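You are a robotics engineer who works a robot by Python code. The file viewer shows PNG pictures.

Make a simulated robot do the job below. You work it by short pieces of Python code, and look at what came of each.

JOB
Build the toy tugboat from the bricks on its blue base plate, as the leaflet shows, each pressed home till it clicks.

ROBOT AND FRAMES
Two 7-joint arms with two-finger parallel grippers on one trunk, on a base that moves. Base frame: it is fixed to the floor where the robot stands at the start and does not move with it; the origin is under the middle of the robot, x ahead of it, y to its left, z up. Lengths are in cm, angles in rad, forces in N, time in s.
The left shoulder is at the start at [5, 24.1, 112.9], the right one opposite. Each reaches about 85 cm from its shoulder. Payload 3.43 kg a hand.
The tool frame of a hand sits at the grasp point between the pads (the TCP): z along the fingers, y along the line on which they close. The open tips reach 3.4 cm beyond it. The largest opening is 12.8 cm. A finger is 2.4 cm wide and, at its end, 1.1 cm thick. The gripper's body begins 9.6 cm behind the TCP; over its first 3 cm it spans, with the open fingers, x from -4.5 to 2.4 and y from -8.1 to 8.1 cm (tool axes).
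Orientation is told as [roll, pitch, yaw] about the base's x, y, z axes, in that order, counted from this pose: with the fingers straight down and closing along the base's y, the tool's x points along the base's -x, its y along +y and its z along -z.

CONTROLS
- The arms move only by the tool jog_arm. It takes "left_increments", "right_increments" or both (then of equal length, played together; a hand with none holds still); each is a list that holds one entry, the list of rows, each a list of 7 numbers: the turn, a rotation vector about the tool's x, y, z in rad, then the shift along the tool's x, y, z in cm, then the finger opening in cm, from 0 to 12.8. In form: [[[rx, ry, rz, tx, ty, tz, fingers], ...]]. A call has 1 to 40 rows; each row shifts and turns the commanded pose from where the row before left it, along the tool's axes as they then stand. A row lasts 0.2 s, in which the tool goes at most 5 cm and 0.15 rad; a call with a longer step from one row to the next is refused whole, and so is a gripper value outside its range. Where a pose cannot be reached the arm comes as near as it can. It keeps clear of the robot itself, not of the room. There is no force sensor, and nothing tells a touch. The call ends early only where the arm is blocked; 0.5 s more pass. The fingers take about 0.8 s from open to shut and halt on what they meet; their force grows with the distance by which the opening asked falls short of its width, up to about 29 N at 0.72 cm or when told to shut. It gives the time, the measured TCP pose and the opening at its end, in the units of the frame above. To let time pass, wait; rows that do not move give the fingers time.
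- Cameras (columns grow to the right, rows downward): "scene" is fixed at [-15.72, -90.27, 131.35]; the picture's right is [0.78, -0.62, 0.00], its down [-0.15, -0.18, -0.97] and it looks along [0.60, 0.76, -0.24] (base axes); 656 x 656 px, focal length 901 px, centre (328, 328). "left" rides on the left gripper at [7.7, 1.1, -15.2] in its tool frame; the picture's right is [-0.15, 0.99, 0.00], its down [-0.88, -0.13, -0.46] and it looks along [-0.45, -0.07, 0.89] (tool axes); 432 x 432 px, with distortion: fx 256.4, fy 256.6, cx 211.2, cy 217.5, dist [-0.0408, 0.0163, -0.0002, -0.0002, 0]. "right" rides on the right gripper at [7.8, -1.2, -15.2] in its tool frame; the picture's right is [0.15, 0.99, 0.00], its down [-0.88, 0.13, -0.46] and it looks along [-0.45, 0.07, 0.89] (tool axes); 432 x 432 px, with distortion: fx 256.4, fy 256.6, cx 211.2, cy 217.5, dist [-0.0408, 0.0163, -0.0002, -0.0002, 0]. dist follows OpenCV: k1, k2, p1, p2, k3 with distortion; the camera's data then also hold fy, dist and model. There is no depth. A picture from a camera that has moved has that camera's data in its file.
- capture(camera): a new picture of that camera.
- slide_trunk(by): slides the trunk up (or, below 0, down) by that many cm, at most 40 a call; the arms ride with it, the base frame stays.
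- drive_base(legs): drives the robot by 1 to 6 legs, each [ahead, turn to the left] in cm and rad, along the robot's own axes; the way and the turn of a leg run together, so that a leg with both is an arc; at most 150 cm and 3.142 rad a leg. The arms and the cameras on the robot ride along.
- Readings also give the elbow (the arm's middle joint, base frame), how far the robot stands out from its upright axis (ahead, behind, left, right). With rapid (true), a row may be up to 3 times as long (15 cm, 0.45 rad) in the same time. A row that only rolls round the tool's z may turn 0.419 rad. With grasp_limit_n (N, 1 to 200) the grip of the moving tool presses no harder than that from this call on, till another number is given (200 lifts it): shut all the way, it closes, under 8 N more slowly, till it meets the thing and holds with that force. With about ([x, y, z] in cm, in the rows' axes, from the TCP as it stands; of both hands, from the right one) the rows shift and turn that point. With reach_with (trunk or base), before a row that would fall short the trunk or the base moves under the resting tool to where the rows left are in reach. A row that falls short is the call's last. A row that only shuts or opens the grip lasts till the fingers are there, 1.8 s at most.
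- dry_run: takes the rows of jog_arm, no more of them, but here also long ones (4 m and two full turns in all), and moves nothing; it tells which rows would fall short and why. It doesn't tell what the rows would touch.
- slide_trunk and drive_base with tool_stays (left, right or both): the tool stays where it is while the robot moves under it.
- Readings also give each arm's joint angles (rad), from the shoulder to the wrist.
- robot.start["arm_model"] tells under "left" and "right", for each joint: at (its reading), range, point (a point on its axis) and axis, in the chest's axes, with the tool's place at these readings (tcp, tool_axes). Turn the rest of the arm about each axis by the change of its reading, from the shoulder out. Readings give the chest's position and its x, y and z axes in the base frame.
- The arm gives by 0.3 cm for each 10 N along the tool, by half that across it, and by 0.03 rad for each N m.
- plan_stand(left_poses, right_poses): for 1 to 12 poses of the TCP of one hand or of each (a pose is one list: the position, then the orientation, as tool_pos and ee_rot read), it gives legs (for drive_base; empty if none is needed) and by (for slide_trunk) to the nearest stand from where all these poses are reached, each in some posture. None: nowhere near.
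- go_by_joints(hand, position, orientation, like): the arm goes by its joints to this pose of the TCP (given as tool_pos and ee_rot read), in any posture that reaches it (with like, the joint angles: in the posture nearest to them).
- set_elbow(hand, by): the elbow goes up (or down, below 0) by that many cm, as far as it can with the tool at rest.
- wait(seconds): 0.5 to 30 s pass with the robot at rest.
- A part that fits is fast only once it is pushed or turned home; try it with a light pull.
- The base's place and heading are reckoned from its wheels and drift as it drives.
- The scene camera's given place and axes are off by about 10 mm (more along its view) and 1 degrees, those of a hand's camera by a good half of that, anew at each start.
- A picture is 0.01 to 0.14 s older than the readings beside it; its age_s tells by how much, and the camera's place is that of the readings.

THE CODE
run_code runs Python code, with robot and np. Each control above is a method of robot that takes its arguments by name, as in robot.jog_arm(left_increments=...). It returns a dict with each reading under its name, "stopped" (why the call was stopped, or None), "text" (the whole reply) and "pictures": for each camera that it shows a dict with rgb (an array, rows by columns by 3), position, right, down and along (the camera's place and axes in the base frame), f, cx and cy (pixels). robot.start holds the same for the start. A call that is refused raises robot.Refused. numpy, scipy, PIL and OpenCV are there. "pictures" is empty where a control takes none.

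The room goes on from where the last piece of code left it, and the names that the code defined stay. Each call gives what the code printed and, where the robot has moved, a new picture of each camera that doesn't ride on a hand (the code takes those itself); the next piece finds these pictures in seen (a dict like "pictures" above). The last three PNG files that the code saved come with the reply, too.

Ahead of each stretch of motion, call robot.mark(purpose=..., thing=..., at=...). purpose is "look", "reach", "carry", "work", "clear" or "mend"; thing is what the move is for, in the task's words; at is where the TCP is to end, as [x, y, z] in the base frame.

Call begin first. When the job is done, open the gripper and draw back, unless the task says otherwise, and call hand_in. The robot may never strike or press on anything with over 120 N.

Request:
begin()

```text
The code runs in /workdir/runs/start0.
time_s: 0.0
left_tool_pos: [35.5, 11.56, 119.55]
left_ee_rot: [-0.003, 0.0, 0.002]
left_grip_width: 12.8
left_joint angles: [2.201, 0.499, -1.367, 1.63, 2.208, -1.991, 1.332]
left_elbow: [27.53, 37.28, 129.62]
right_tool_pos: [26.56, -15.06, 114.52]
right_ee_rot: [0.001, 0.0, -0.001]
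right_grip_width: 12.81
right_joint angles: [-0.255, 2.489, 1.054, 2.075, -0.536, 1.539, -2.025]
right_elbow: [12.44, -41.25, 137.39]
trunk travel left (down, up): [-30.0, 10.1]
robot x, y, heading: [0.3, -0.19, 0.001]
stands out: [40.0, 28.0, 43.8, 48.5]
chest position: [-0.01, -0.04, 112.83]
chest axes: [[1.0, 0.0, 0.0], [0.0, 1.0, 0.0], [0.0, 0.0, 1.0]]
at 0 s; pictures: scene
```

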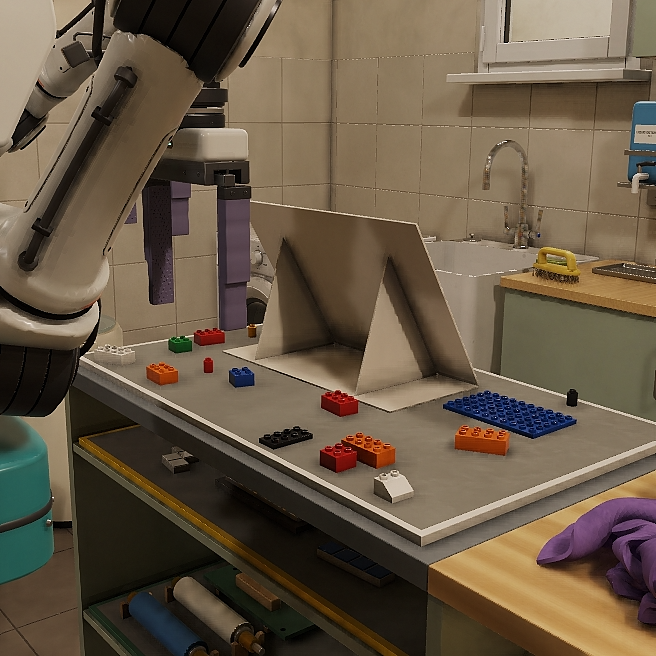

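```python
from PIL import Image
import cv2, json
print(robot.start.keys())
print(robot.start['arm_model'])
P={}
for c in ['left','right','scene']:
    r=robot.capture(camera=c)
    p=r['pictures'][c]; P[c]=p
    print(c,{k:v for k,v in p.items() if k!='rgb'})
    Image.fromarray(p['rgb']).resize((1296,1296),Image.LANCZOS).save(f'{c}0.png')
print(r['text'])
```

```text
dict_keys(['stopped', 'text', 'time_s', 'left_tool_pos', 'left_ee_rot', 'left_grip_width', 'left_joint angles', 'left_elbow', 'right_tool_pos', 'right_ee_rot', 'right_grip_width', 'right_joint angles', 'right_elbow', 'trunk travel left (down, up)', 'robot x, y, heading', 'stands out', 'chest position', 'chest axes', 'pictures', 'arm_model'])
{'left': {'at': [2.20034, 0.49951, -1.36589, 1.63049, 2.20749, -1.99125, 1.33081], 'range': [[-1.15192, 2.96706], [-0.40143, 2.56563], [-2.56563, 2.56563], [0.03491, 2.51327], [-2.86234, 2.86234], [-2.00713, 2.00713], [-3.00197, 3.00197]], 'point': [[5.0, 17.67, 0.0], [5.0, 24.11, 0.0], [11.6, 28.57, 4.81], [27.52, 37.25, 16.9], [31.04, 29.59, 21.91], [35.46, 11.51, 30.26], [35.46, 11.5, 24.76]], 'axis': [[0.0, -1.0, 0.0], [-0.5887, 0.0, 0.8083], [-0.7096, -0.479, -0.5168], [0.6552, -0.1787, -0.734], [-0.2165, 0.8865, -0.409], [-0.9715, -0.2371, 0.0005], [0.0002, 0.001, 1.0]], 'slides': [False, False, False, False, False, False, False], 'tcp': [35.45, 11.48, 6.66], 'tool_axes': [[-1.0, 0.0006, 0.0002], [0.0006, 1.0, -0.001], [-0.0002, -0.001, -1.0]]}, 'right': {'at': [-0.25499, 2.48814, 1.05453, 2.0745, -0.53494, 1.53868, -2.02511], 'range': [[-1.15192, 2.96706], [-0.40143, 2.56563], [-2.56563, 2.56563], [0.03491, 2.51327], [-2.86234, 2.86234], [-2.00713, 2.00713], [-3.00197, 3.00197]], 'point': [[5.0, -17.68, 0.0], [5.0, -24.12, 0.0], [6.86, -29.77, 7.15], [12.43, -41.58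, 24.59], [17.58, -33.36, 26.0], [26.53, -15.03, 25.35], [26.52, -15.03, 19.85]], 'axis': [[0.0, -1.0, 0.0], [-0.9677, 0.0, 0.2522], [0.2002, -0.608, 0.7683], [-0.7658, 0.392, 0.5098], [0.4385, 0.8982, -0.0319], [-0.8986, 0.4387, 0.0003], [-0.0002, 0.0003, -1.0]], 'slides': [False, False, False, False, False, False, False], 'tcp': [26.52, -15.03, 1.75], 'tool_axes': [[-1.0, -0.0002, 0.0002], [-0.0002, 1.0, 0.0003], [-0.0002, 0.0003, -1.0]]}}
left {'position': array([ 27.56,  12.56, 134.7 ]), 'right': array([ 1.469e-01,  9.891e-01, -5.000e-04]), 'down': array([ 0.8809, -0.1306,  0.4549]), 'along': array([ 0.4499, -0.0673, -0.8906]), 'f': 256.4, 'cx': 211.2, 'cy': 217.5, 'fy': 256.6, 'dist': array([-0.0408,  0.0163, -0.0002, -0.0002,  0.    ]), 'model': 'radial', 'age_s': 0.105}
right {'position': array([ 18.79, -16.3 , 129.78]), 'right': array([-1.476e-01,  9.891e-01, -8.000e-04]), 'down': array([0.8793, 0.1315, 0.4577]), 'along': array([ 0.4529,  0.0669, -0.8891]), 'f': 256.4, 'cx': 211.2, 'cy': 217.5, 'fy': 256.6, 'dist': array([-0.0408,  0.0163, -0.0002, -0.0002,  0.    ]), 'model': 'radial', 'age_s': 0.091}
scene {'position': array([-15.72, -90.27, 131.35]), 'right': array([ 0.7846, -0.6201,  0.    ]), 'down': array([-0.1459, -0.1846, -0.9719]), 'along': array([ 0.6026,  0.7625, -0.2353]), 'f': 901.2, 'cx': 328.0, 'cy': 328.0, 'age_s': 0.075}
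taken
at 0 s; pictures: left0.png, right0.png, scene0.png
```

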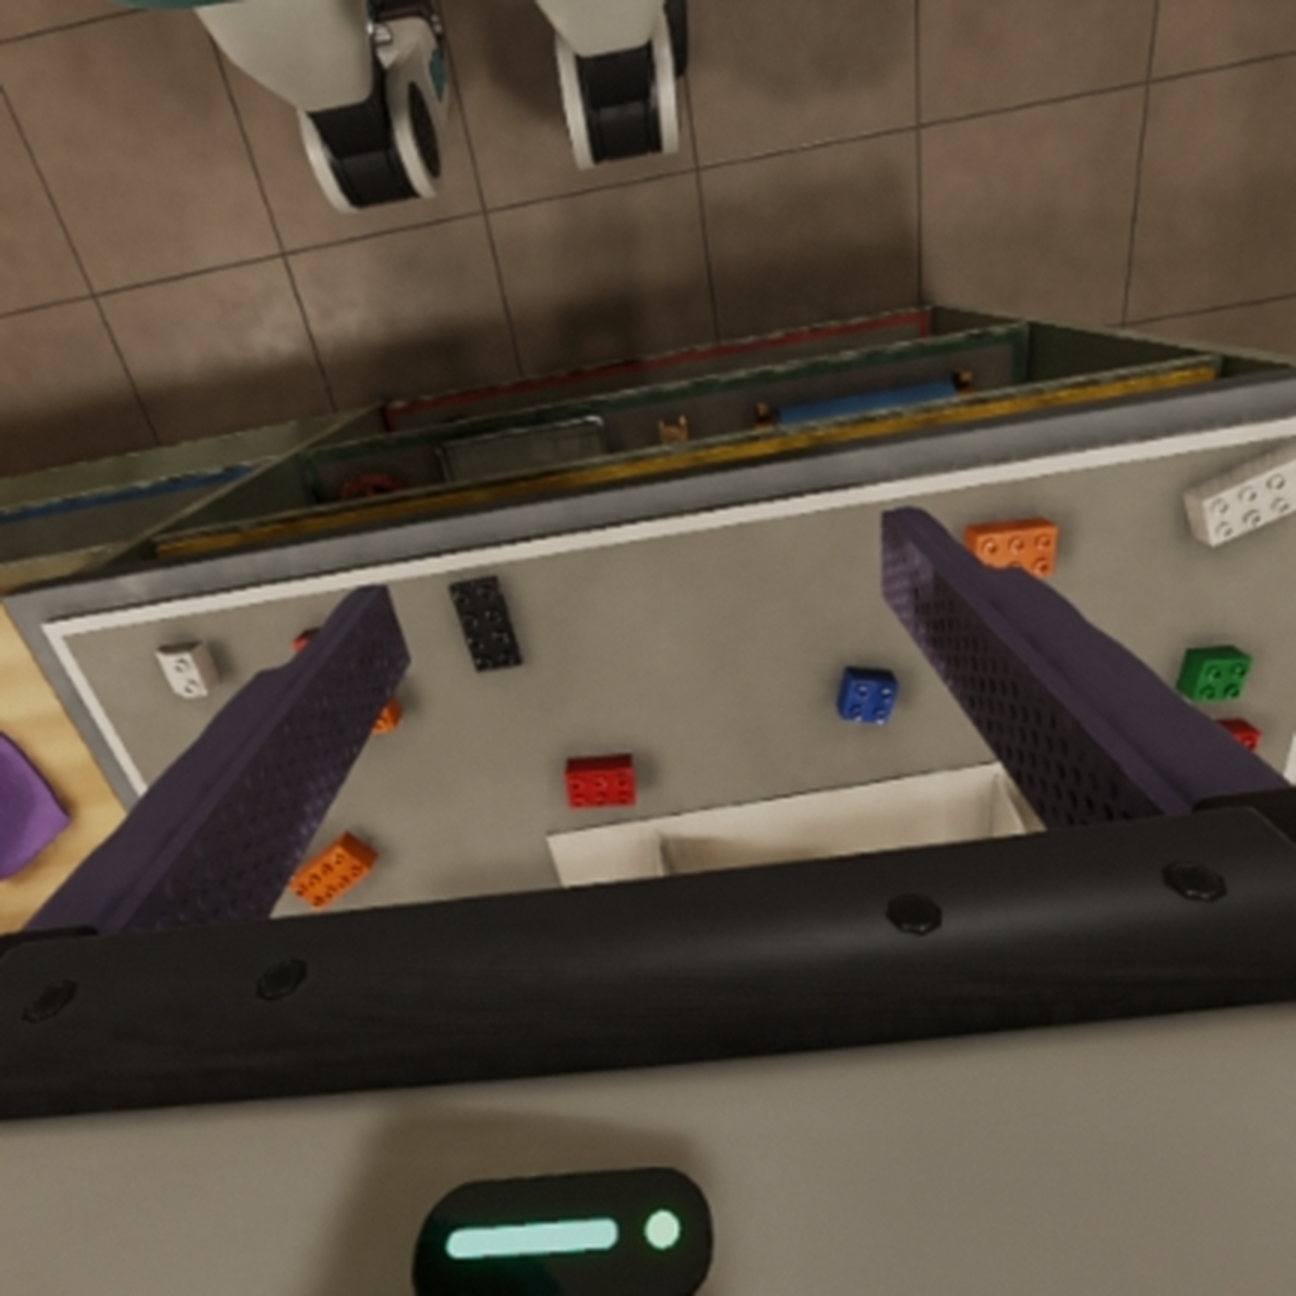

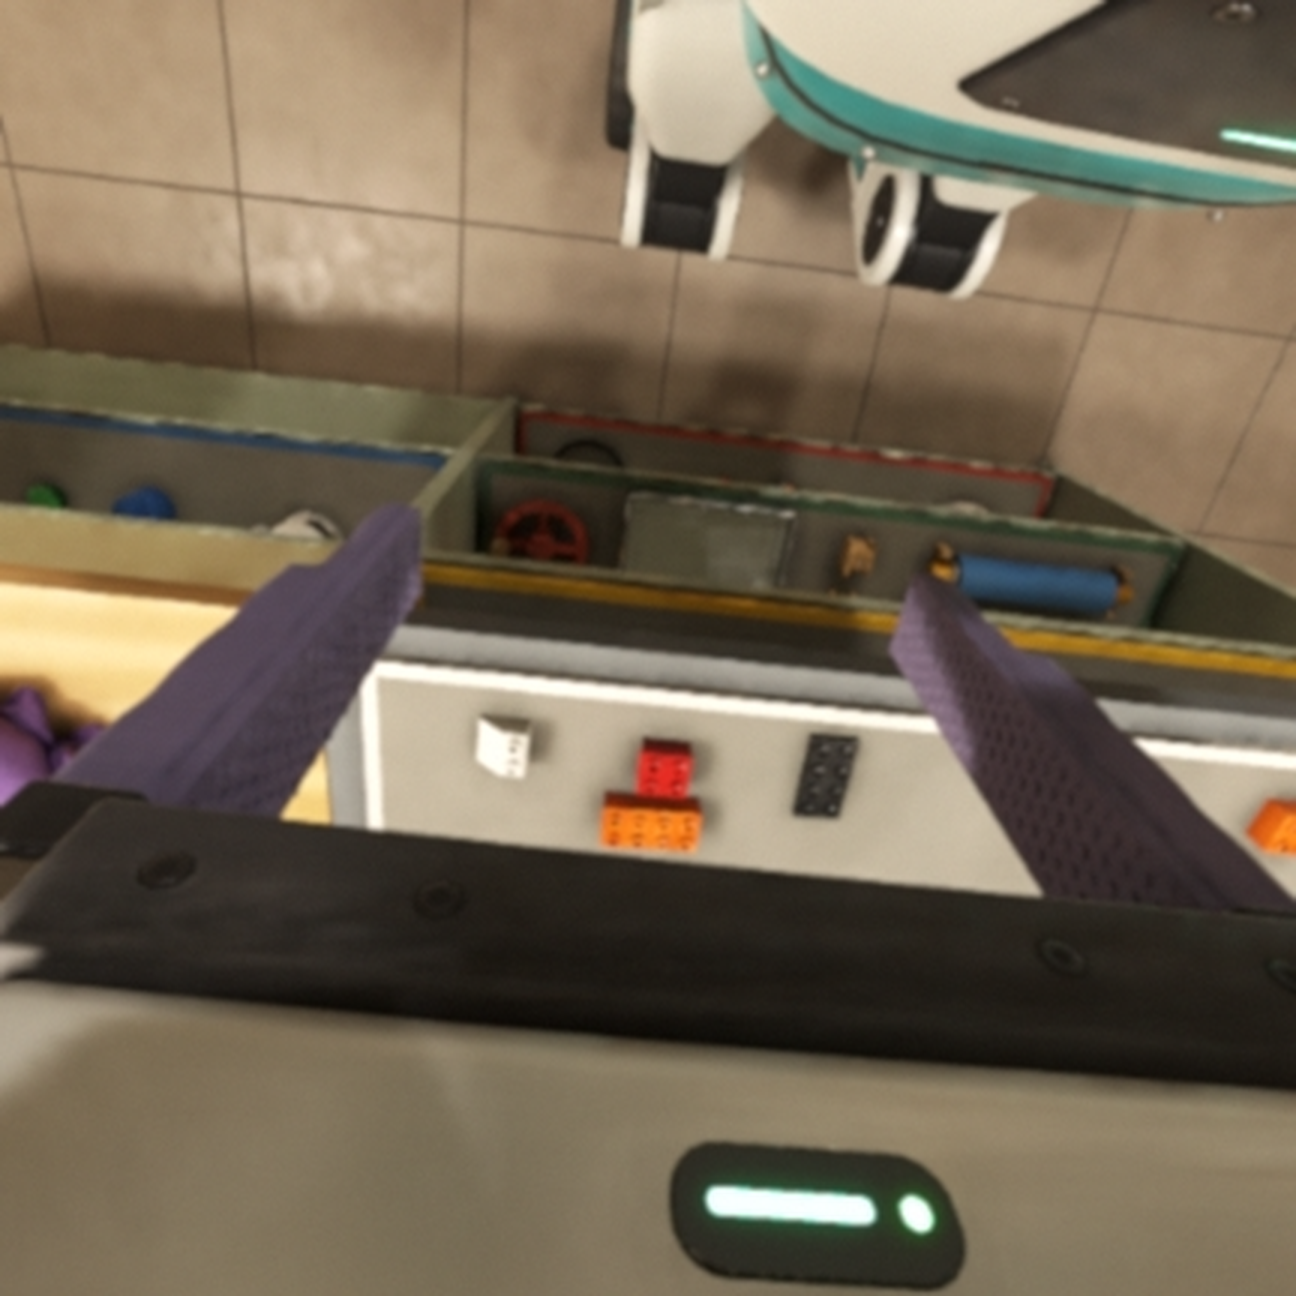

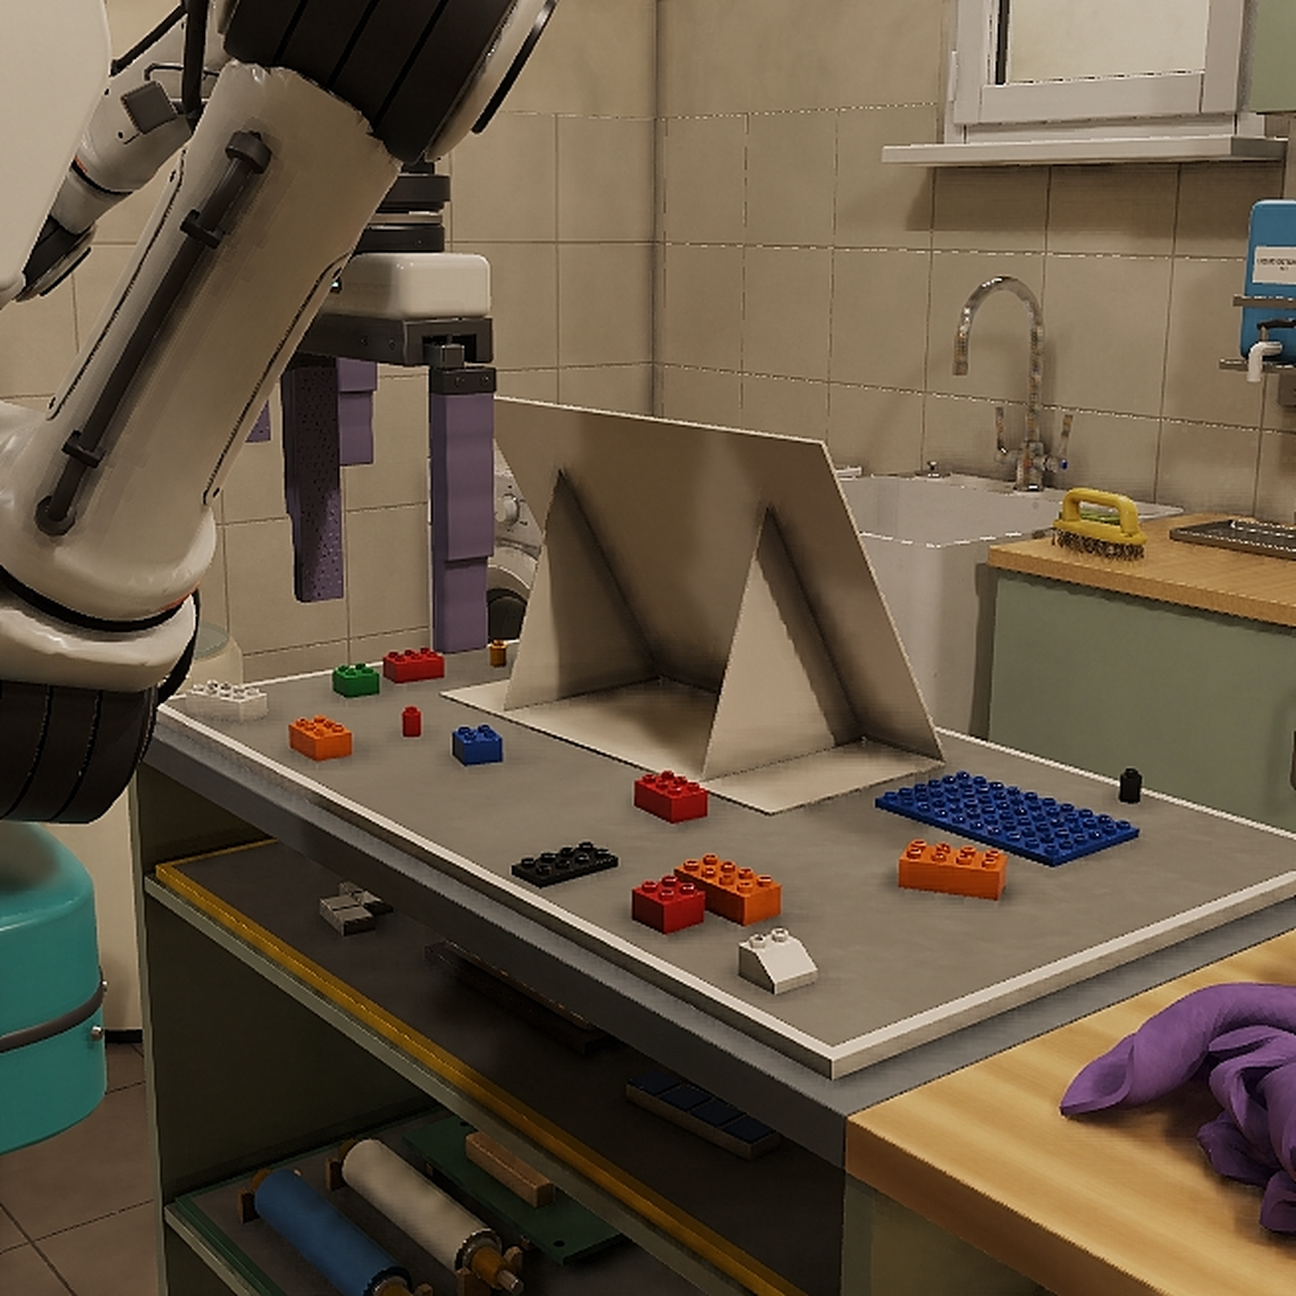

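```python
from scipy.spatial.transform import Rotation as Rot
def ray(p,u,v):
    if 'dist' in p:
        K=np.array([[p['f'],0,p['cx']],[0,p['fy'],p['cy']],[0,0,1.]])
        x,y=cv2.undistortPoints(np.array([[[u,v]]],float),K,np.array(p['dist']))[0,0]
    else:
        x=(u-p['cx'])/p['f']; y=(v-p['cy'])/p['f']
    d=np.array(p['along'])+x*np.array(p['right'])+y*np.array(p['down'])
    return np.array(p['position'],float), d/np.linalg.norm(d)
def onz(p,u,v,z):
    o,d=ray(p,u,v); return o+d*(z-o[2])/d[2]
def tri(obs):
    A=np.zeros((3,3));b=np.zeros(3);L=[]
    for p,u,v in obs:
        o,d=ray(p,u,v);M=np.eye(3)-np.outer(d,d);A+=M;b+=M@o;L.append((o,M))
    X=np.linalg.solve(A,b)
    return X,[round(float(np.linalg.norm(M@(X-o))),2) for o,M in L]
def proj(p,X):
    X=np.atleast_2d(np.array(X,float))-p['position']
    c=np.stack([X@p['right'],X@p['down'],X@p['along']],1)
    x=c[:,0]/c[:,2];y=c[:,1]/c[:,2]
    if 'dist' in p:
        k1,k2,p1,p2,k3=p['dist'];r2=x*x+y*y;s=1+k1*r2+k2*r2*r2
        x,y=x*s+2*p1*x*y+p2*(r2+2*x*x), y*s+p1*(r2+2*y*y)+2*p2*x*y
    return np.stack([p['cx']+p['f']*x,p['cy']+p.get('fy',p['f'])*y],1)
np.set_printoptions(precision=2,suppress=True,linewidth=150)
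S=P['scene'];L=P['left'];R=P['right']
s=656/1296
def sc(u,v): return (S,u*s-.25,v*s-.25)
def lf(u,v): return (L,u/3-.33,v/3-.33)
def rt(u,v): return (R,u/3-.33,v/3-.33)
print('tray corner',tri([sc(833,1050),lf(45,627),rt(365,660)]))
print('red23',tri([sc(671,783),lf(601,788)]))
print('blue',tri([sc(477,734),lf(867,701)]))
print('green',tri([sc(356,672),lf(1218,679)]))
print('blackplate',tri([sc(565,856),lf(485,625),rt(826,777)]))
print('stand corner',tri([sc(771,812),lf(548,836)]))
print('white slope',tri([sc(769,938),lf(183,675),rt(518,755)]))
```

```text
tray corner (array([ 43.17, -29.66,  89.1 ]), [1.07, 0.28, 0.79])
red23 (array([60.69,  4.99, 91.22]), [0.94, 0.94])
blue (array([56.02, 23.53, 91.62]), [0.95, 0.95])
green (array([57.78, 46.27, 91.86]), [1.12, 1.12])
blackplate (array([46.98, -0.19, 90.2 ]), [1.38, 0.39, 1.0])
stand corner (array([65.96, -0.07, 89.26]), [0.87, 0.87])
white slope (array([ 47.18, -20.05,  91.16]), [1.14, 0.39, 0.93])
at 0 s; pictures: none, as the robot has not moved
```

```python
z=88.8
for n,(u,v) in dict(stand_fr=(771,812),stand_br=(944,765),stand_fl=(442,694),pl1=(876,805),pl2=(1053,866),pl3=(1139,835),pl4=(960,780),tray_fr=(833,1075),tray_back=(1290,843),tray_back2=(945,736),tray_fl=(160,708),black=(1130,800),brown=(497,665),redc=(411,735),or24=(952,890),or24b=(728,905),red22=(668,920),or23=(320,752),w24=(226,712),red24=(414,678),green=(356,692),blue=(477,760),red23=(671,812),slope=(777,980)).items():
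    print(n,onz(*sc(u,v),z))
# top of the stand, on plane y = stand right edge
for u,v in [(822,442),(495,398)]:
    o,d=ray(*sc(u,v))
    for y in [0,-2,2,33,35,37]:
        print(u,y,o+d*(y-o[1])/d[1])
im=Image.fromarray(S['rgb'])
im.crop((400,360,620,480)).resize((1320,720),Image.LANCZOS).save('a.png')
im.crop((70,300,290,420)).resize((1320,720),Image.LANCZOS).save('b.png')
im.crop((240,380,460,520)).resize((1320,840),Image.LANCZOS).save('c.png')
```

```text
stand_fr [68.6   1.88 88.8 ]
stand_br [87.24  1.91 88.8 ]
stand_fl [67.35 45.44 88.8 ]
pl1 [75.82 -1.78 88.8 ]
pl2 [ 75.99 -18.27  88.8 ]
pl3 [ 85.69 -18.03  88.8 ]
pl4 [85.3  -1.54 88.8 ]
tray_fr [ 43.27 -30.82  88.8 ]
tray_back [ 92.61 -25.61  88.8 ]
tray_back2 [93.42  7.46 88.8 ]
tray_fl [45.05 56.94 88.8 ]
black [ 91.64 -12.79  88.8 ]
brown [77.37 51.42 88.8 ]
redc [58.21 35.68 88.8 ]
or24 [ 67.33 -17.05  88.8 ]
or24b [54.19 -9.98 88.8 ]
red22 [49.62 -9.55 88.8 ]
or23 [49.8  36.03 88.8 ]
w24 [49.09 52.06 88.8 ]
red24 [68.37 52.09 88.8 ]
green [61.5  50.97 88.8 ]
blue [58.68 26.2  88.8 ]
red23 [62.83  6.45 88.8 ]
slope [ 48.89 -20.42  88.8 ]
822 0 [ 71.12   0.   116.06]
822 -2 [ 69.2   -2.   116.39]
822 2 [ 73.04   2.   115.72]
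822 33 [102.86  33.   110.46]
822 35 [104.79  35.   110.13]
822 37 [106.71  37.   109.79]
495 0 [ 43.84   0.   120.78]
495 -2 [ 42.52  -2.   121.02]
495 2 [ 45.16   2.   120.55]
495 33 [ 65.61  33.   116.92]
495 35 [ 66.93  35.   116.69]
495 37 [ 68.25  37.   116.45]
at 0 s; pictures: a.png, b.png, c.png
```

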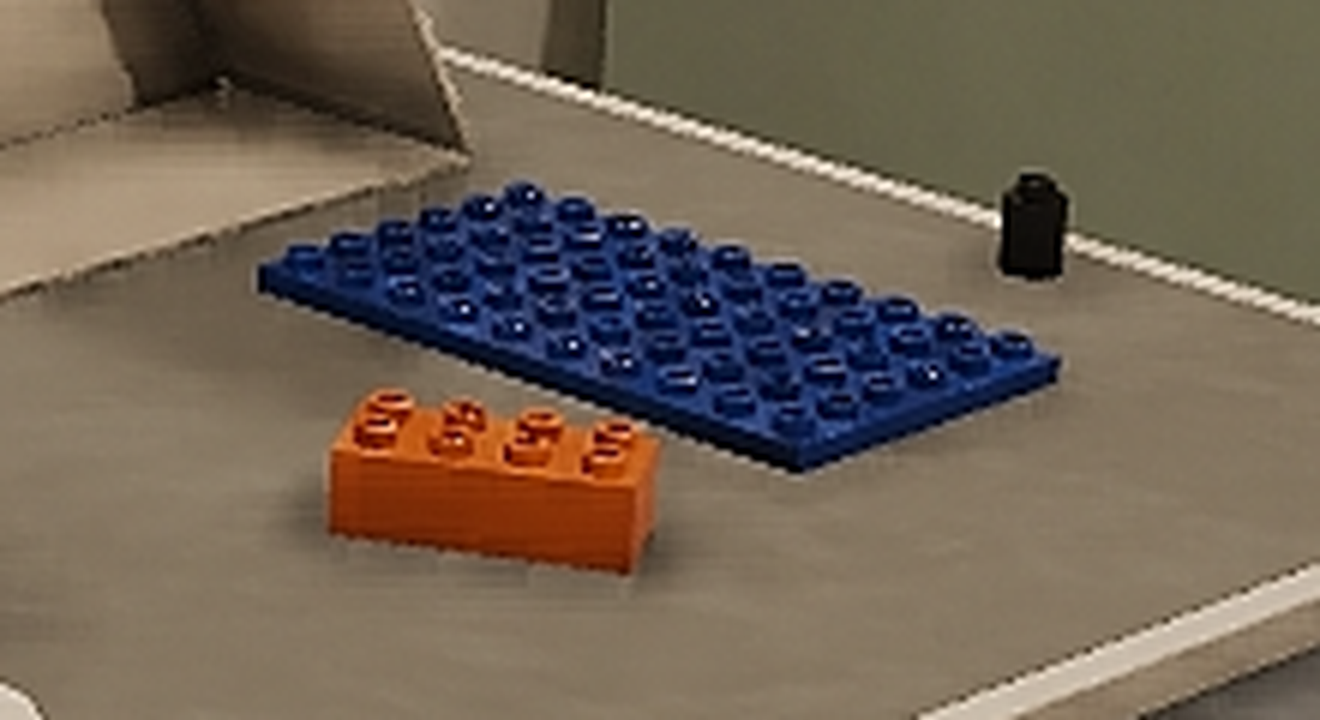

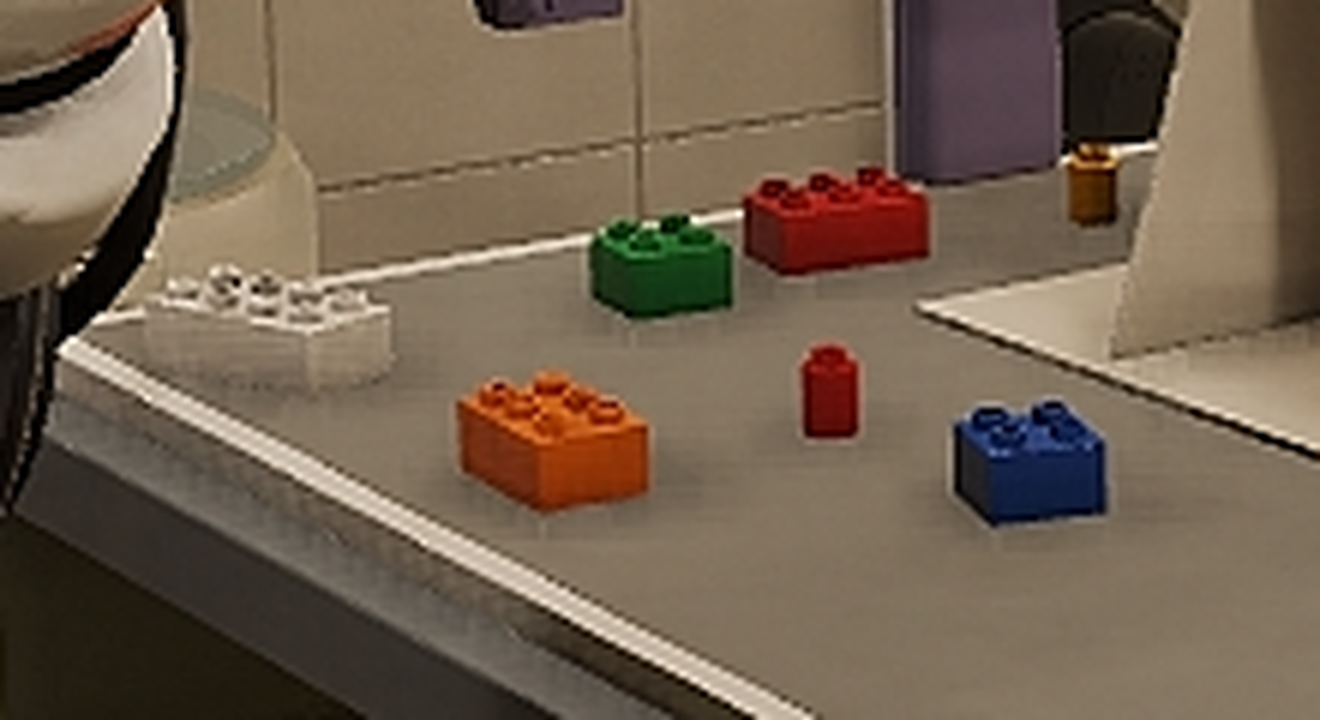

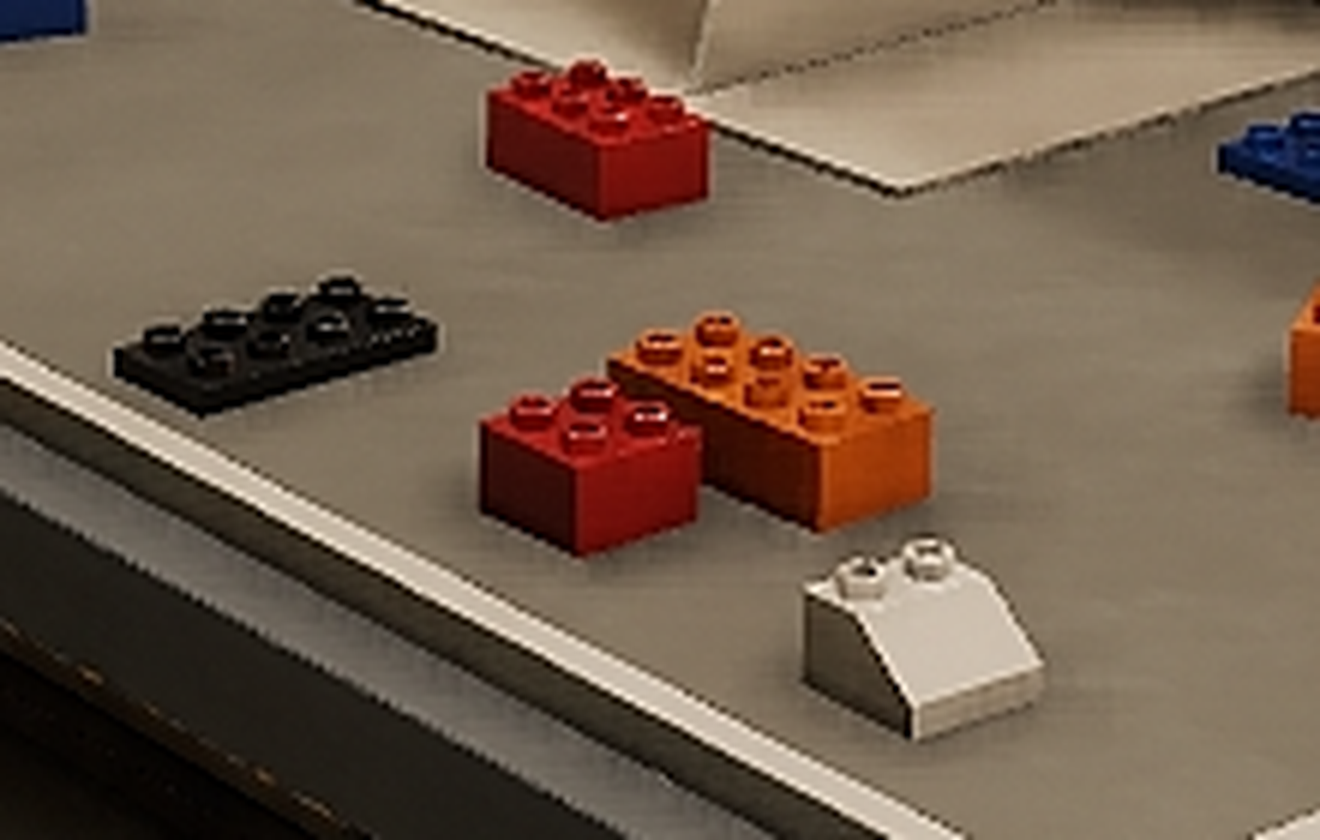

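```python
for n,o in dict(wl=lf(625,165),wr=lf(385,208),wl2=rt(930,295),wr2=rt(675,258)).items():
    print(n,onz(*o,0),onz(*o,8))
print('wheel L',tri([lf(625,165),rt(930,295)]),'wheel R',tri([lf(385,208),rt(675,258)]))
print('cab foot',onz(*lf(930,305),0),onz(*rt(1050,468),0),onz(*lf(385,403),0),onz(*rt(512,398),0),tri([lf(930,305),rt(1050,468)]),tri([lf(385,403),rt(512,398)]))
print('table corner',tri([sc(846,1117),lf(3,598)]))
for xy in [(81,-10),(84,-10),(91,-13),(50,-10)]:
  for yaw in [0,1.57,-1.57]:
    try:
        r=robot.plan_stand(right_poses=[[xy[0],xy[1],93,0,0,yaw]])
        print(xy,yaw,r['text'])
    except Exception as e: print(e)
```

```text
wl [14.05 13.05  0.  ] [14.85 13.02  8.  ]
wr [ 14.08 -24.24   0.  ] [ 14.88 -22.06   8.  ]
wl2 [16.52 29.47  0.  ] [16.66 26.65  8.  ]
wr2 [ 17.52 -10.4    0.  ] [ 17.59 -10.76   8.  ]
wheel L (array([17.99, 13.04, 46.06]), [0.69, 0.69]) wheel R (array([ 18.16, -12.42,  43.04]), [0.23, 0.23])
cab foot [40.21 58.8   0.  ] [39.22 58.35  0.  ] [ 42.21 -32.51   0.  ] [ 41.62 -33.17   0.  ] (array([40.08, 59.89, -2.87]), [0.42, 0.42]) (array([ 42.45, -33.72,  -3.78]), [0.17, 0.17])
table corner (array([ 41.41, -33.07,  87.66]), [0.55, 0.55])
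(81, -10) 0 legs: [[7.5, 0.0], [0.0, 1.047]]
by: 0.0
(81, -10) 1.57 legs: [[7.5, 0.0], [0.0, 1.047]]
by: 0.0
(81, -10) -1.57 legs: [[7.5, 0.0], [0.0, 1.047]]
by: 0.0
(84, -10) 0 legs: [[7.5, 0.0], [0.0, 1.047]]
by: 0.0
(84, -10) 1.57 legs: [[7.5, 0.0], [0.0, 1.047]]
by: 0.0
(84, -10) -1.57 legs: [[7.5, 0.0], [0.0, 1.047]]
by: 0.0
(91, -13) 0 legs: None
by: None
(91, -13) 1.57 legs: None
by: None
(91, -13) -1.57 legs: None
by: None
(50, -10) 0 legs: []
by: 0.0
(50, -10) 1.57 legs: []
by: 0.0
(50, -10) -1.57 legs: []
by: 0.0
at 0 s; pictures: scene
```

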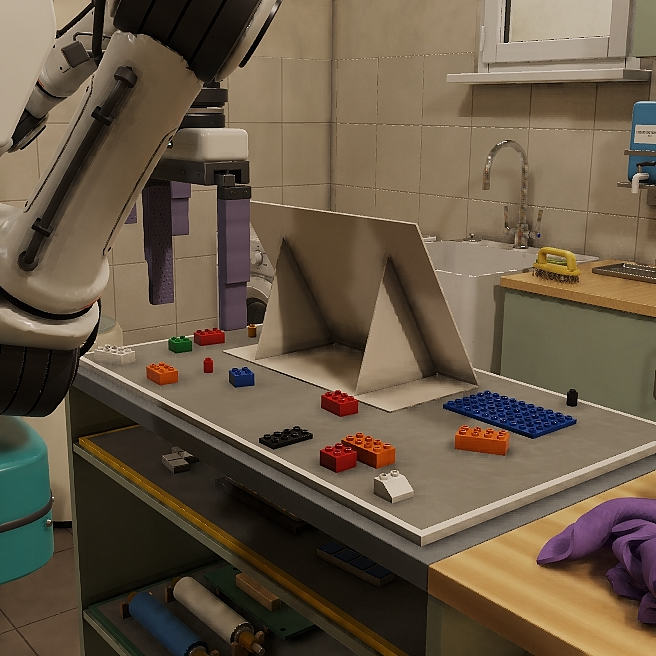

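```python
for x in [64,68,72,76,80,84,86,88,90]:
    r=robot.plan_stand(right_poses=[[x,-12,93,0,0,0]])
    print(x,r['text'].replace('\n',' '))
print(r.keys())
for x in [70,75,80,84,88]:
  for z in [118,125]:
    r=robot.plan_stand(right_poses=[[x,15,z,0,0,3.14]]); r2=robot.plan_stand(left_poses=[[x,20,z,0,0,3.14]])
    print(x,z,r['text'].replace('\n',' '),'|',r2['text'].replace('\n',' '))
for n,o in dict(stand_fr=lf(548,836),red23=lf(601,788),blue=lf(867,701),tray=lf(45,627),or24=lf(333,878)).items(): print(n,onz(*o,88.5),onz(*o,90.5))
```

```text
64 legs: [[7.5, 0.0], [0.0, 0.262]] by: 0.0
68 legs: [[0.0, 0.785], [10.61, 0.0], [0.0, -0.524]] by: 0.0
72 legs: [[7.5, 0.0], [0.0, 0.524]] by: 0.0
76 legs: [[7.5, 0.0], [0.0, 1.047]] by: 0.0
80 legs: [[7.5, 0.0], [0.0, 1.047]] by: 0.0
84 legs: [[7.5, 0.0], [0.0, 1.047]] by: 0.0
86 legs: [[7.5, 0.0], [0.0, 1.047]] by: 0.0
88 legs: [[7.5, 0.0], [0.0, 1.047]] by: 0.0
90 legs: None by: None
dict_keys(['stopped', 'text', 'legs', 'by', 'pictures'])
70 118 legs: [[7.5, 0.0], [0.0, 1.047]] by: 10.0 | legs: [[7.5, 0.0], [0.0, -0.524]] by: 10.0
70 125 legs: [[0.0, 0.785], [10.61, 0.0], [0.0, 0.262]] by: 10.0 | legs: [[7.5, 0.0], [0.0, -1.047]] by: 10.0
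75 118 legs: [[0.0, 1.107], [16.77, 0.0], [0.0, -0.059]] by: 10.0 | legs: [[0.0, 0.785], [10.61, 0.0], [0.0, -1.833]] by: 10.0
75 125 legs: [[0.0, 1.107], [16.77, 0.0], [0.0, -0.059]] by: 10.0 | legs: [[0.0, 0.785], [10.61, 0.0], [0.0, -1.833]] by: 10.0
80 118 legs: [[0.0, 1.107], [16.77, 0.0], [0.0, -0.059]] by: 10.0 | legs: [[0.0, 0.785], [10.61, 0.0], [0.0, -1.833]] by: 10.0
80 125 legs: [[0.0, 1.107], [16.77, 0.0], [0.0, -0.059]] by: 10.0 | legs: [[0.0, 0.785], [10.61, 0.0], [0.0, -1.833]] by: 10.0
84 118 legs: [[0.0, 1.107], [16.77, 0.0], [0.0, -0.059]] by: 10.0 | legs: [[0.0, 0.785], [10.61, 0.0], [0.0, -1.833]] by: 10.0
84 125 legs: [[0.0, 0.876], [117.15, 0.0], [0.0, -0.876]] by: 10.0 | legs: None by: None
88 118 legs: [[0.0, 0.559], [141.51, 0.0], [0.0, -1.082]] by: 10.0 | legs: None by: None
88 125 legs: [[0.0, 0.559], [141.51, 0.0], [0.0, -1.082]] by: 10.0 | legs: None by: None
stand_fr [65.52  0.16 88.5 ] [63.87  0.7  90.5 ]
red23 [61.61  4.96 88.5 ] [60.13  5.29 90.5 ]
blue [56.97 24.59 88.5 ] [55.7  24.07 90.5 ]
tray [ 43.08 -30.02  88.5 ] [ 42.41 -28.17  90.5 ]
or24 [ 67.32 -17.79  88.5 ] [ 65.6  -16.48  90.5 ]
at 0 s; pictures: scene
```

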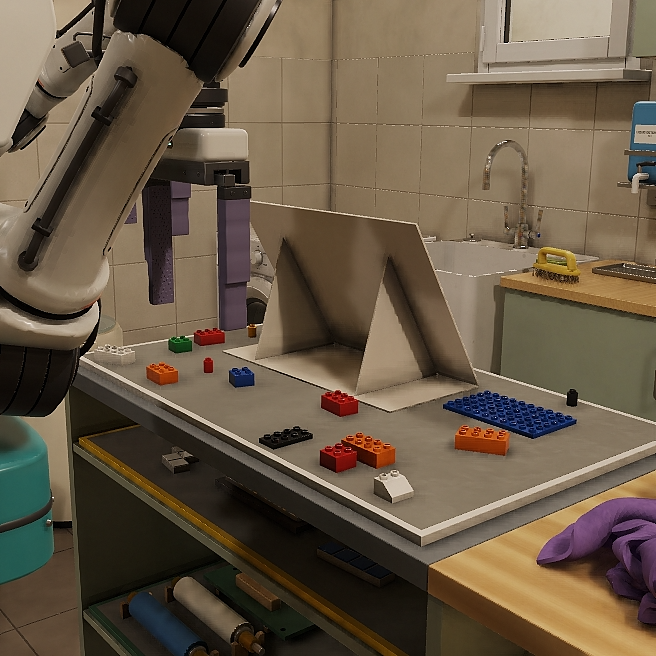

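```python
from scipy.optimize import least_squares
AM=robot.start['arm_model']
R0=np.diag([-1.,1,-1])
def Rof(rpy): return Rot.from_euler('xyz',rpy).as_matrix()@R0
def rpyof(Rm): return Rot.from_matrix(Rm@R0.T).as_euler('xyz')
def fk(h,q):
    m=AM[h];Rc=np.eye(3);t=np.zeros(3);pts=[]
    for i in range(7):
        p=np.array(m['point'][i]);a=np.array(m['axis'][i]);a=a/np.linalg.norm(a)
        pts.append(Rc@p+t)
        Ri=Rot.from_rotvec(a*(q[i]-m['at'][i])).as_matrix()
        t=Rc@(p-Ri@p)+t;Rc=Rc@Ri
    return Rc@np.array(m['tcp'])+t, Rc@np.array(m['tool_axes']).T, np.array(pts)
def Rz(a): return Rot.from_euler('z',a).as_matrix()
def ik(h,pos,Rm,base,q0,w=0.02):
    bx,by,th,cz=base;B=Rz(th);c=np.array([bx,by,cz])
    pl=B.T@(np.array(pos)-c);Rl=B.T@Rm
    rg=np.array(AM[h]['range'])
    def f(q):
        p,Rq,_=fk(h,q)
        return np.r_[p-pl,30*Rot.from_matrix(Rq.T@Rl).as_rotvec(),w*(q-q0)]
    s=least_squares(f,np.clip(q0,rg[:,0]+.06,rg[:,1]-.06),bounds=(rg[:,0]+.05,rg[:,1]-.05))
    p,Rq,pts=fk(h,s.x)
    return s.x,np.linalg.norm(s.fun[:6]),pts@B.T+c
CAM={'right':dict(t=np.array([7.8,-1.2,-15.2])),'left':dict(t=np.array([7.7,1.1,-15.2]))}
for h in CAM:
    Rm=Rof(robot.start[h+'_ee_rot']);p=P[h]
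    CAM[h]['R']=Rm.T@np.stack([p['right'],p['down'],p['along']],1)
    CAM[h]['t']=Rm.T@(p['position']-np.array(robot.start[h+'_tool_pos']))
    print(h,CAM[h])
def camat(h,pos,Rm):
    C=Rm@CAM[h]['R']
    return dict(position=np.array(pos)+Rm@CAM[h]['t'],right=C[:,0],down=C[:,1],along=C[:,2],f=256.4,fy=256.6,cx=211.2,cy=217.5,dist=P[h]['dist'])
leaf=np.array([[69.5,0,116],[69.5,42,116],[84,42,89],[84,0,89],[76.7,21,102.5]])
q0=np.array(robot.start['right_joint angles'])
base=(7.5,15,1.107,122.8)
for pos in [(78,19,119),(78,19,122),(80,19,118),(76,19,122)]:
  for tilt in [0.3,0.45,0.6]:
    Rm=Rot.from_euler('y',tilt).as_matrix()@Rof([0,0,np.pi])
    q,e,pts=ik('right',pos,Rm,base,np.r_[q0[:6],0])
    c=camat('right',pos,Rm)
    print(pos,tilt,round(e,2),q,'cam',c['position'],'elb',pts[3]);print('    ',proj(c,leaf).round().tolist())
```

```text
right {'t': array([  7.77,  -1.23, -15.26]), 'R': array([[ 0.15, -0.88, -0.45],
       [ 0.99,  0.13,  0.07],
       [ 0.  , -0.46,  0.89]])}
left {'t': array([  7.94,   0.97, -15.15]), 'R': array([[-0.15, -0.88, -0.45],
       [ 0.99, -0.13, -0.07],
       [-0.  , -0.45,  0.89]])}
(78, 19, 119) 0.3 0.0 [-0.46  2.11  0.22  0.8  -0.86  1.96  0.6 ] cam [ 89.93  20.23 131.28] elb [ 58.92   4.87 136.51]
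     [[381.0, 279.0], [-39.0, 226.0], [56.0, 3.0], [359.0, 59.0], [200.0, 124.0]]
(78, 19, 119) 0.45 1.16 [-0.68  2.4  -0.57  0.64  0.    1.96  0.23] cam [ 91.63  20.23 129.36] elb [ 57.59  12.62 138.87]
     [[379.0, 266.0], [-33.0, 213.0], [39.0, -46.0], [382.0, 22.0], [202.0, 103.0]]
(78, 19, 119) 0.6 4.16 [-0.65  2.39 -0.56  0.73  0.    1.96  0.25] cam [ 93.03  20.23 127.21] elb [ 57.54  11.83 139.13]
     [[378.0, 253.0], [-28.0, 200.0], [12.0, -113.0], [413.0, -24.0], [205.0, 80.0]]
(78, 19, 122) 0.3 0.0 [-0.48  2.28 -0.09  0.68 -0.55  1.96  0.46] cam [ 89.93  20.23 134.28] elb [ 57.44   8.   139.58]
     [[370.0, 256.0], [-18.0, 205.0], [66.0, 1.0], [352.0, 54.0], [202.0, 114.0]]
(78, 19, 122) 0.45 2.35 [-0.61  2.44 -0.61  0.68  0.    1.96  0.24] cam [ 91.63  20.23 132.36] elb [ 56.41  12.28 140.73]
     [[370.0, 242.0], [-14.0, 191.0], [51.0, -50.0], [374.0, 15.0], [205.0, 90.0]]
(78, 19, 122) 0.6 5.37 [-0.58  2.43 -0.6   0.77  0.    1.96  0.26] cam [ 93.03  20.23 130.21] elb [ 56.4   11.46 140.89]
     [[373.0, 229.0], [-13.0, 176.0], [25.0, -120.0], [405.0, -35.0], [208.0, 64.0]]
(80, 19, 118) 0.3 0.0 [-0.62  2.16  0.21  0.62 -0.77  1.96  0.48] cam [ 91.93  20.23 130.28] elb [ 59.49   7.76 135.83]
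     [[373.0, 297.0], [-36.0, 248.0], [57.0, 23.0], [355.0, 76.0], [197.0, 144.0]]
(80, 19, 118) 0.45 2.06 [-0.75  2.36 -0.53  0.56  0.    1.96  0.22] cam [ 93.63  20.23 128.36] elb [ 58.51  12.77 137.22]
     [[370.0, 282.0], [-27.0, 233.0], [43.0, -20.0], [374.0, 43.0], [200.0, 124.0]]
(80, 19, 118) 0.6 5.05 [-0.71  2.35 -0.53  0.65  0.    1.96  0.24] cam [ 95.03  20.23 126.21] elb [ 58.39  12.04 137.64]
     [[368.0, 268.0], [-20.0, 219.0], [20.0, -76.0], [401.0, 3.0], [202.0, 103.0]]
(76, 19, 122) 0.3 0.0 [-0.33  2.19  0.05  0.87 -0.74  1.96  0.62] cam [ 87.93  20.23 134.28] elb [ 57.3    4.29 139.23]
     [[380.0, 245.0], [-27.0, 190.0], [63.0, -18.0], [359.0, 38.0], [204.0, 98.0]]
(76, 19, 122) 0.45 1.2 [-0.57  2.47 -0.63  0.75  0.    1.96  0.25] cam [ 89.63  20.23 132.36] elb [ 55.7   12.17 141.71]
     [[382.0, 233.0], [-26.0, 177.0], [44.0, -75.0], [384.0, -5.0], [207.0, 72.0]]
(76, 19, 122) 0.6 4.22 [-0.54  2.45 -0.62  0.83  0.    1.96  0.27] cam [ 91.03  20.23 130.21] elb [ 55.78  11.31 141.75]
     [[385.0, 221.0], [-26.0, 163.0], [11.0, -161.0], [421.0, -61.0], [210.0, 44.0]]
at 0 s; pictures: none, as the robot has not moved
```

```python
ST={}
def upd(r):
    for k,v in r.items():
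        if k not in('pictures','text'): ST[k]=v
    return r
upd(robot.start)
def pose(h='right'): return np.array(ST[h+'_tool_pos'],float),Rof(ST[h+'_ee_rot'])
SHOTS=[]
def shot(c,name=None,k=3):
    p=robot.capture(camera=c)['pictures'][c]
    p=dict(p);p['cam']=c;p['st']=dict(ST);SHOTS.append(p)
    if name:
        im=Image.fromarray(p['rgb']);kk=k if c!='scene' else 2
        im.resize((im.width*kk,im.height*kk),Image.BICUBIC).save(name+'.png')
    return p
robot.mark(purpose='look',thing='leaflet',at=[78,19,121])
r=upd(robot.drive_base(legs=[[0,1.107],[16.8,0]]));print(r['text'])
if not r['stopped']:
    r=upd(robot.slide_trunk(by=10));print(r['text'])
A1=shot('right','r1');shot('left','l1');
```

```text
time_s: 4.5
left_tool_pos: [15.12, 51.11, 119.52]
left_ee_rot: [-0.001, -0.001, 1.065]
left_grip_width: 12.8
left_joint angles: [2.199, 0.499, -1.365, 1.632, 2.206, -1.991, 1.332]
left_elbow: [-11.37, 56.56, 129.83]
right_tool_pos: [34.02, 30.52, 114.57]
right_ee_rot: [0.0, -0.001, 1.067]
right_grip_width: 12.81
right_joint angles: [-0.255, 2.489, 1.054, 2.075, -0.536, 1.538, -2.025]
right_elbow: [50.5, 5.42, 137.64]
trunk travel left (down, up): [-30.0, 10.1]
robot x, y, heading: [7.49, 14.68, 1.067]
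stands out: [40.0, 28.0, 43.8, 48.5]
chest position: [7.95, 14.56, 112.85]
chest axes: [[0.4839, 0.8751, -0.0004], [-0.8751, 0.4839, 0.0], [0.0002, 0.0004, 1.0]]
time_s: 6.3
left_tool_pos: [15.01, 51.13, 129.37]
left_ee_rot: [-0.002, 0.0, 1.065]
left_grip_width: 12.8
left_joint angles: [2.199, 0.501, -1.367, 1.634, 2.208, -1.99, 1.332]
left_elbow: [-11.24, 56.64, 139.63]
right_tool_pos: [33.99, 30.55, 124.45]
right_ee_rot: [0.0, 0.002, 1.064]
right_grip_width: 12.81
right_joint angles: [-0.255, 2.489, 1.052, 2.077, -0.534, 1.536, -2.026]
right_elbow: [50.55, 5.24, 147.22]
trunk travel left (down, up): [-40.0, 0.1]
robot x, y, heading: [7.52, 14.73, 1.067]
stands out: [40.0, 28.0, 43.8, 48.5]
chest position: [7.88, 14.58, 122.95]
chest axes: [[0.4839, 0.8751, -0.0002], [-0.8751, 0.4839, 0.0], [0.0001, 0.0002, 1.0]]
at 6 s; pictures: scene, r1.png, l1.png
```

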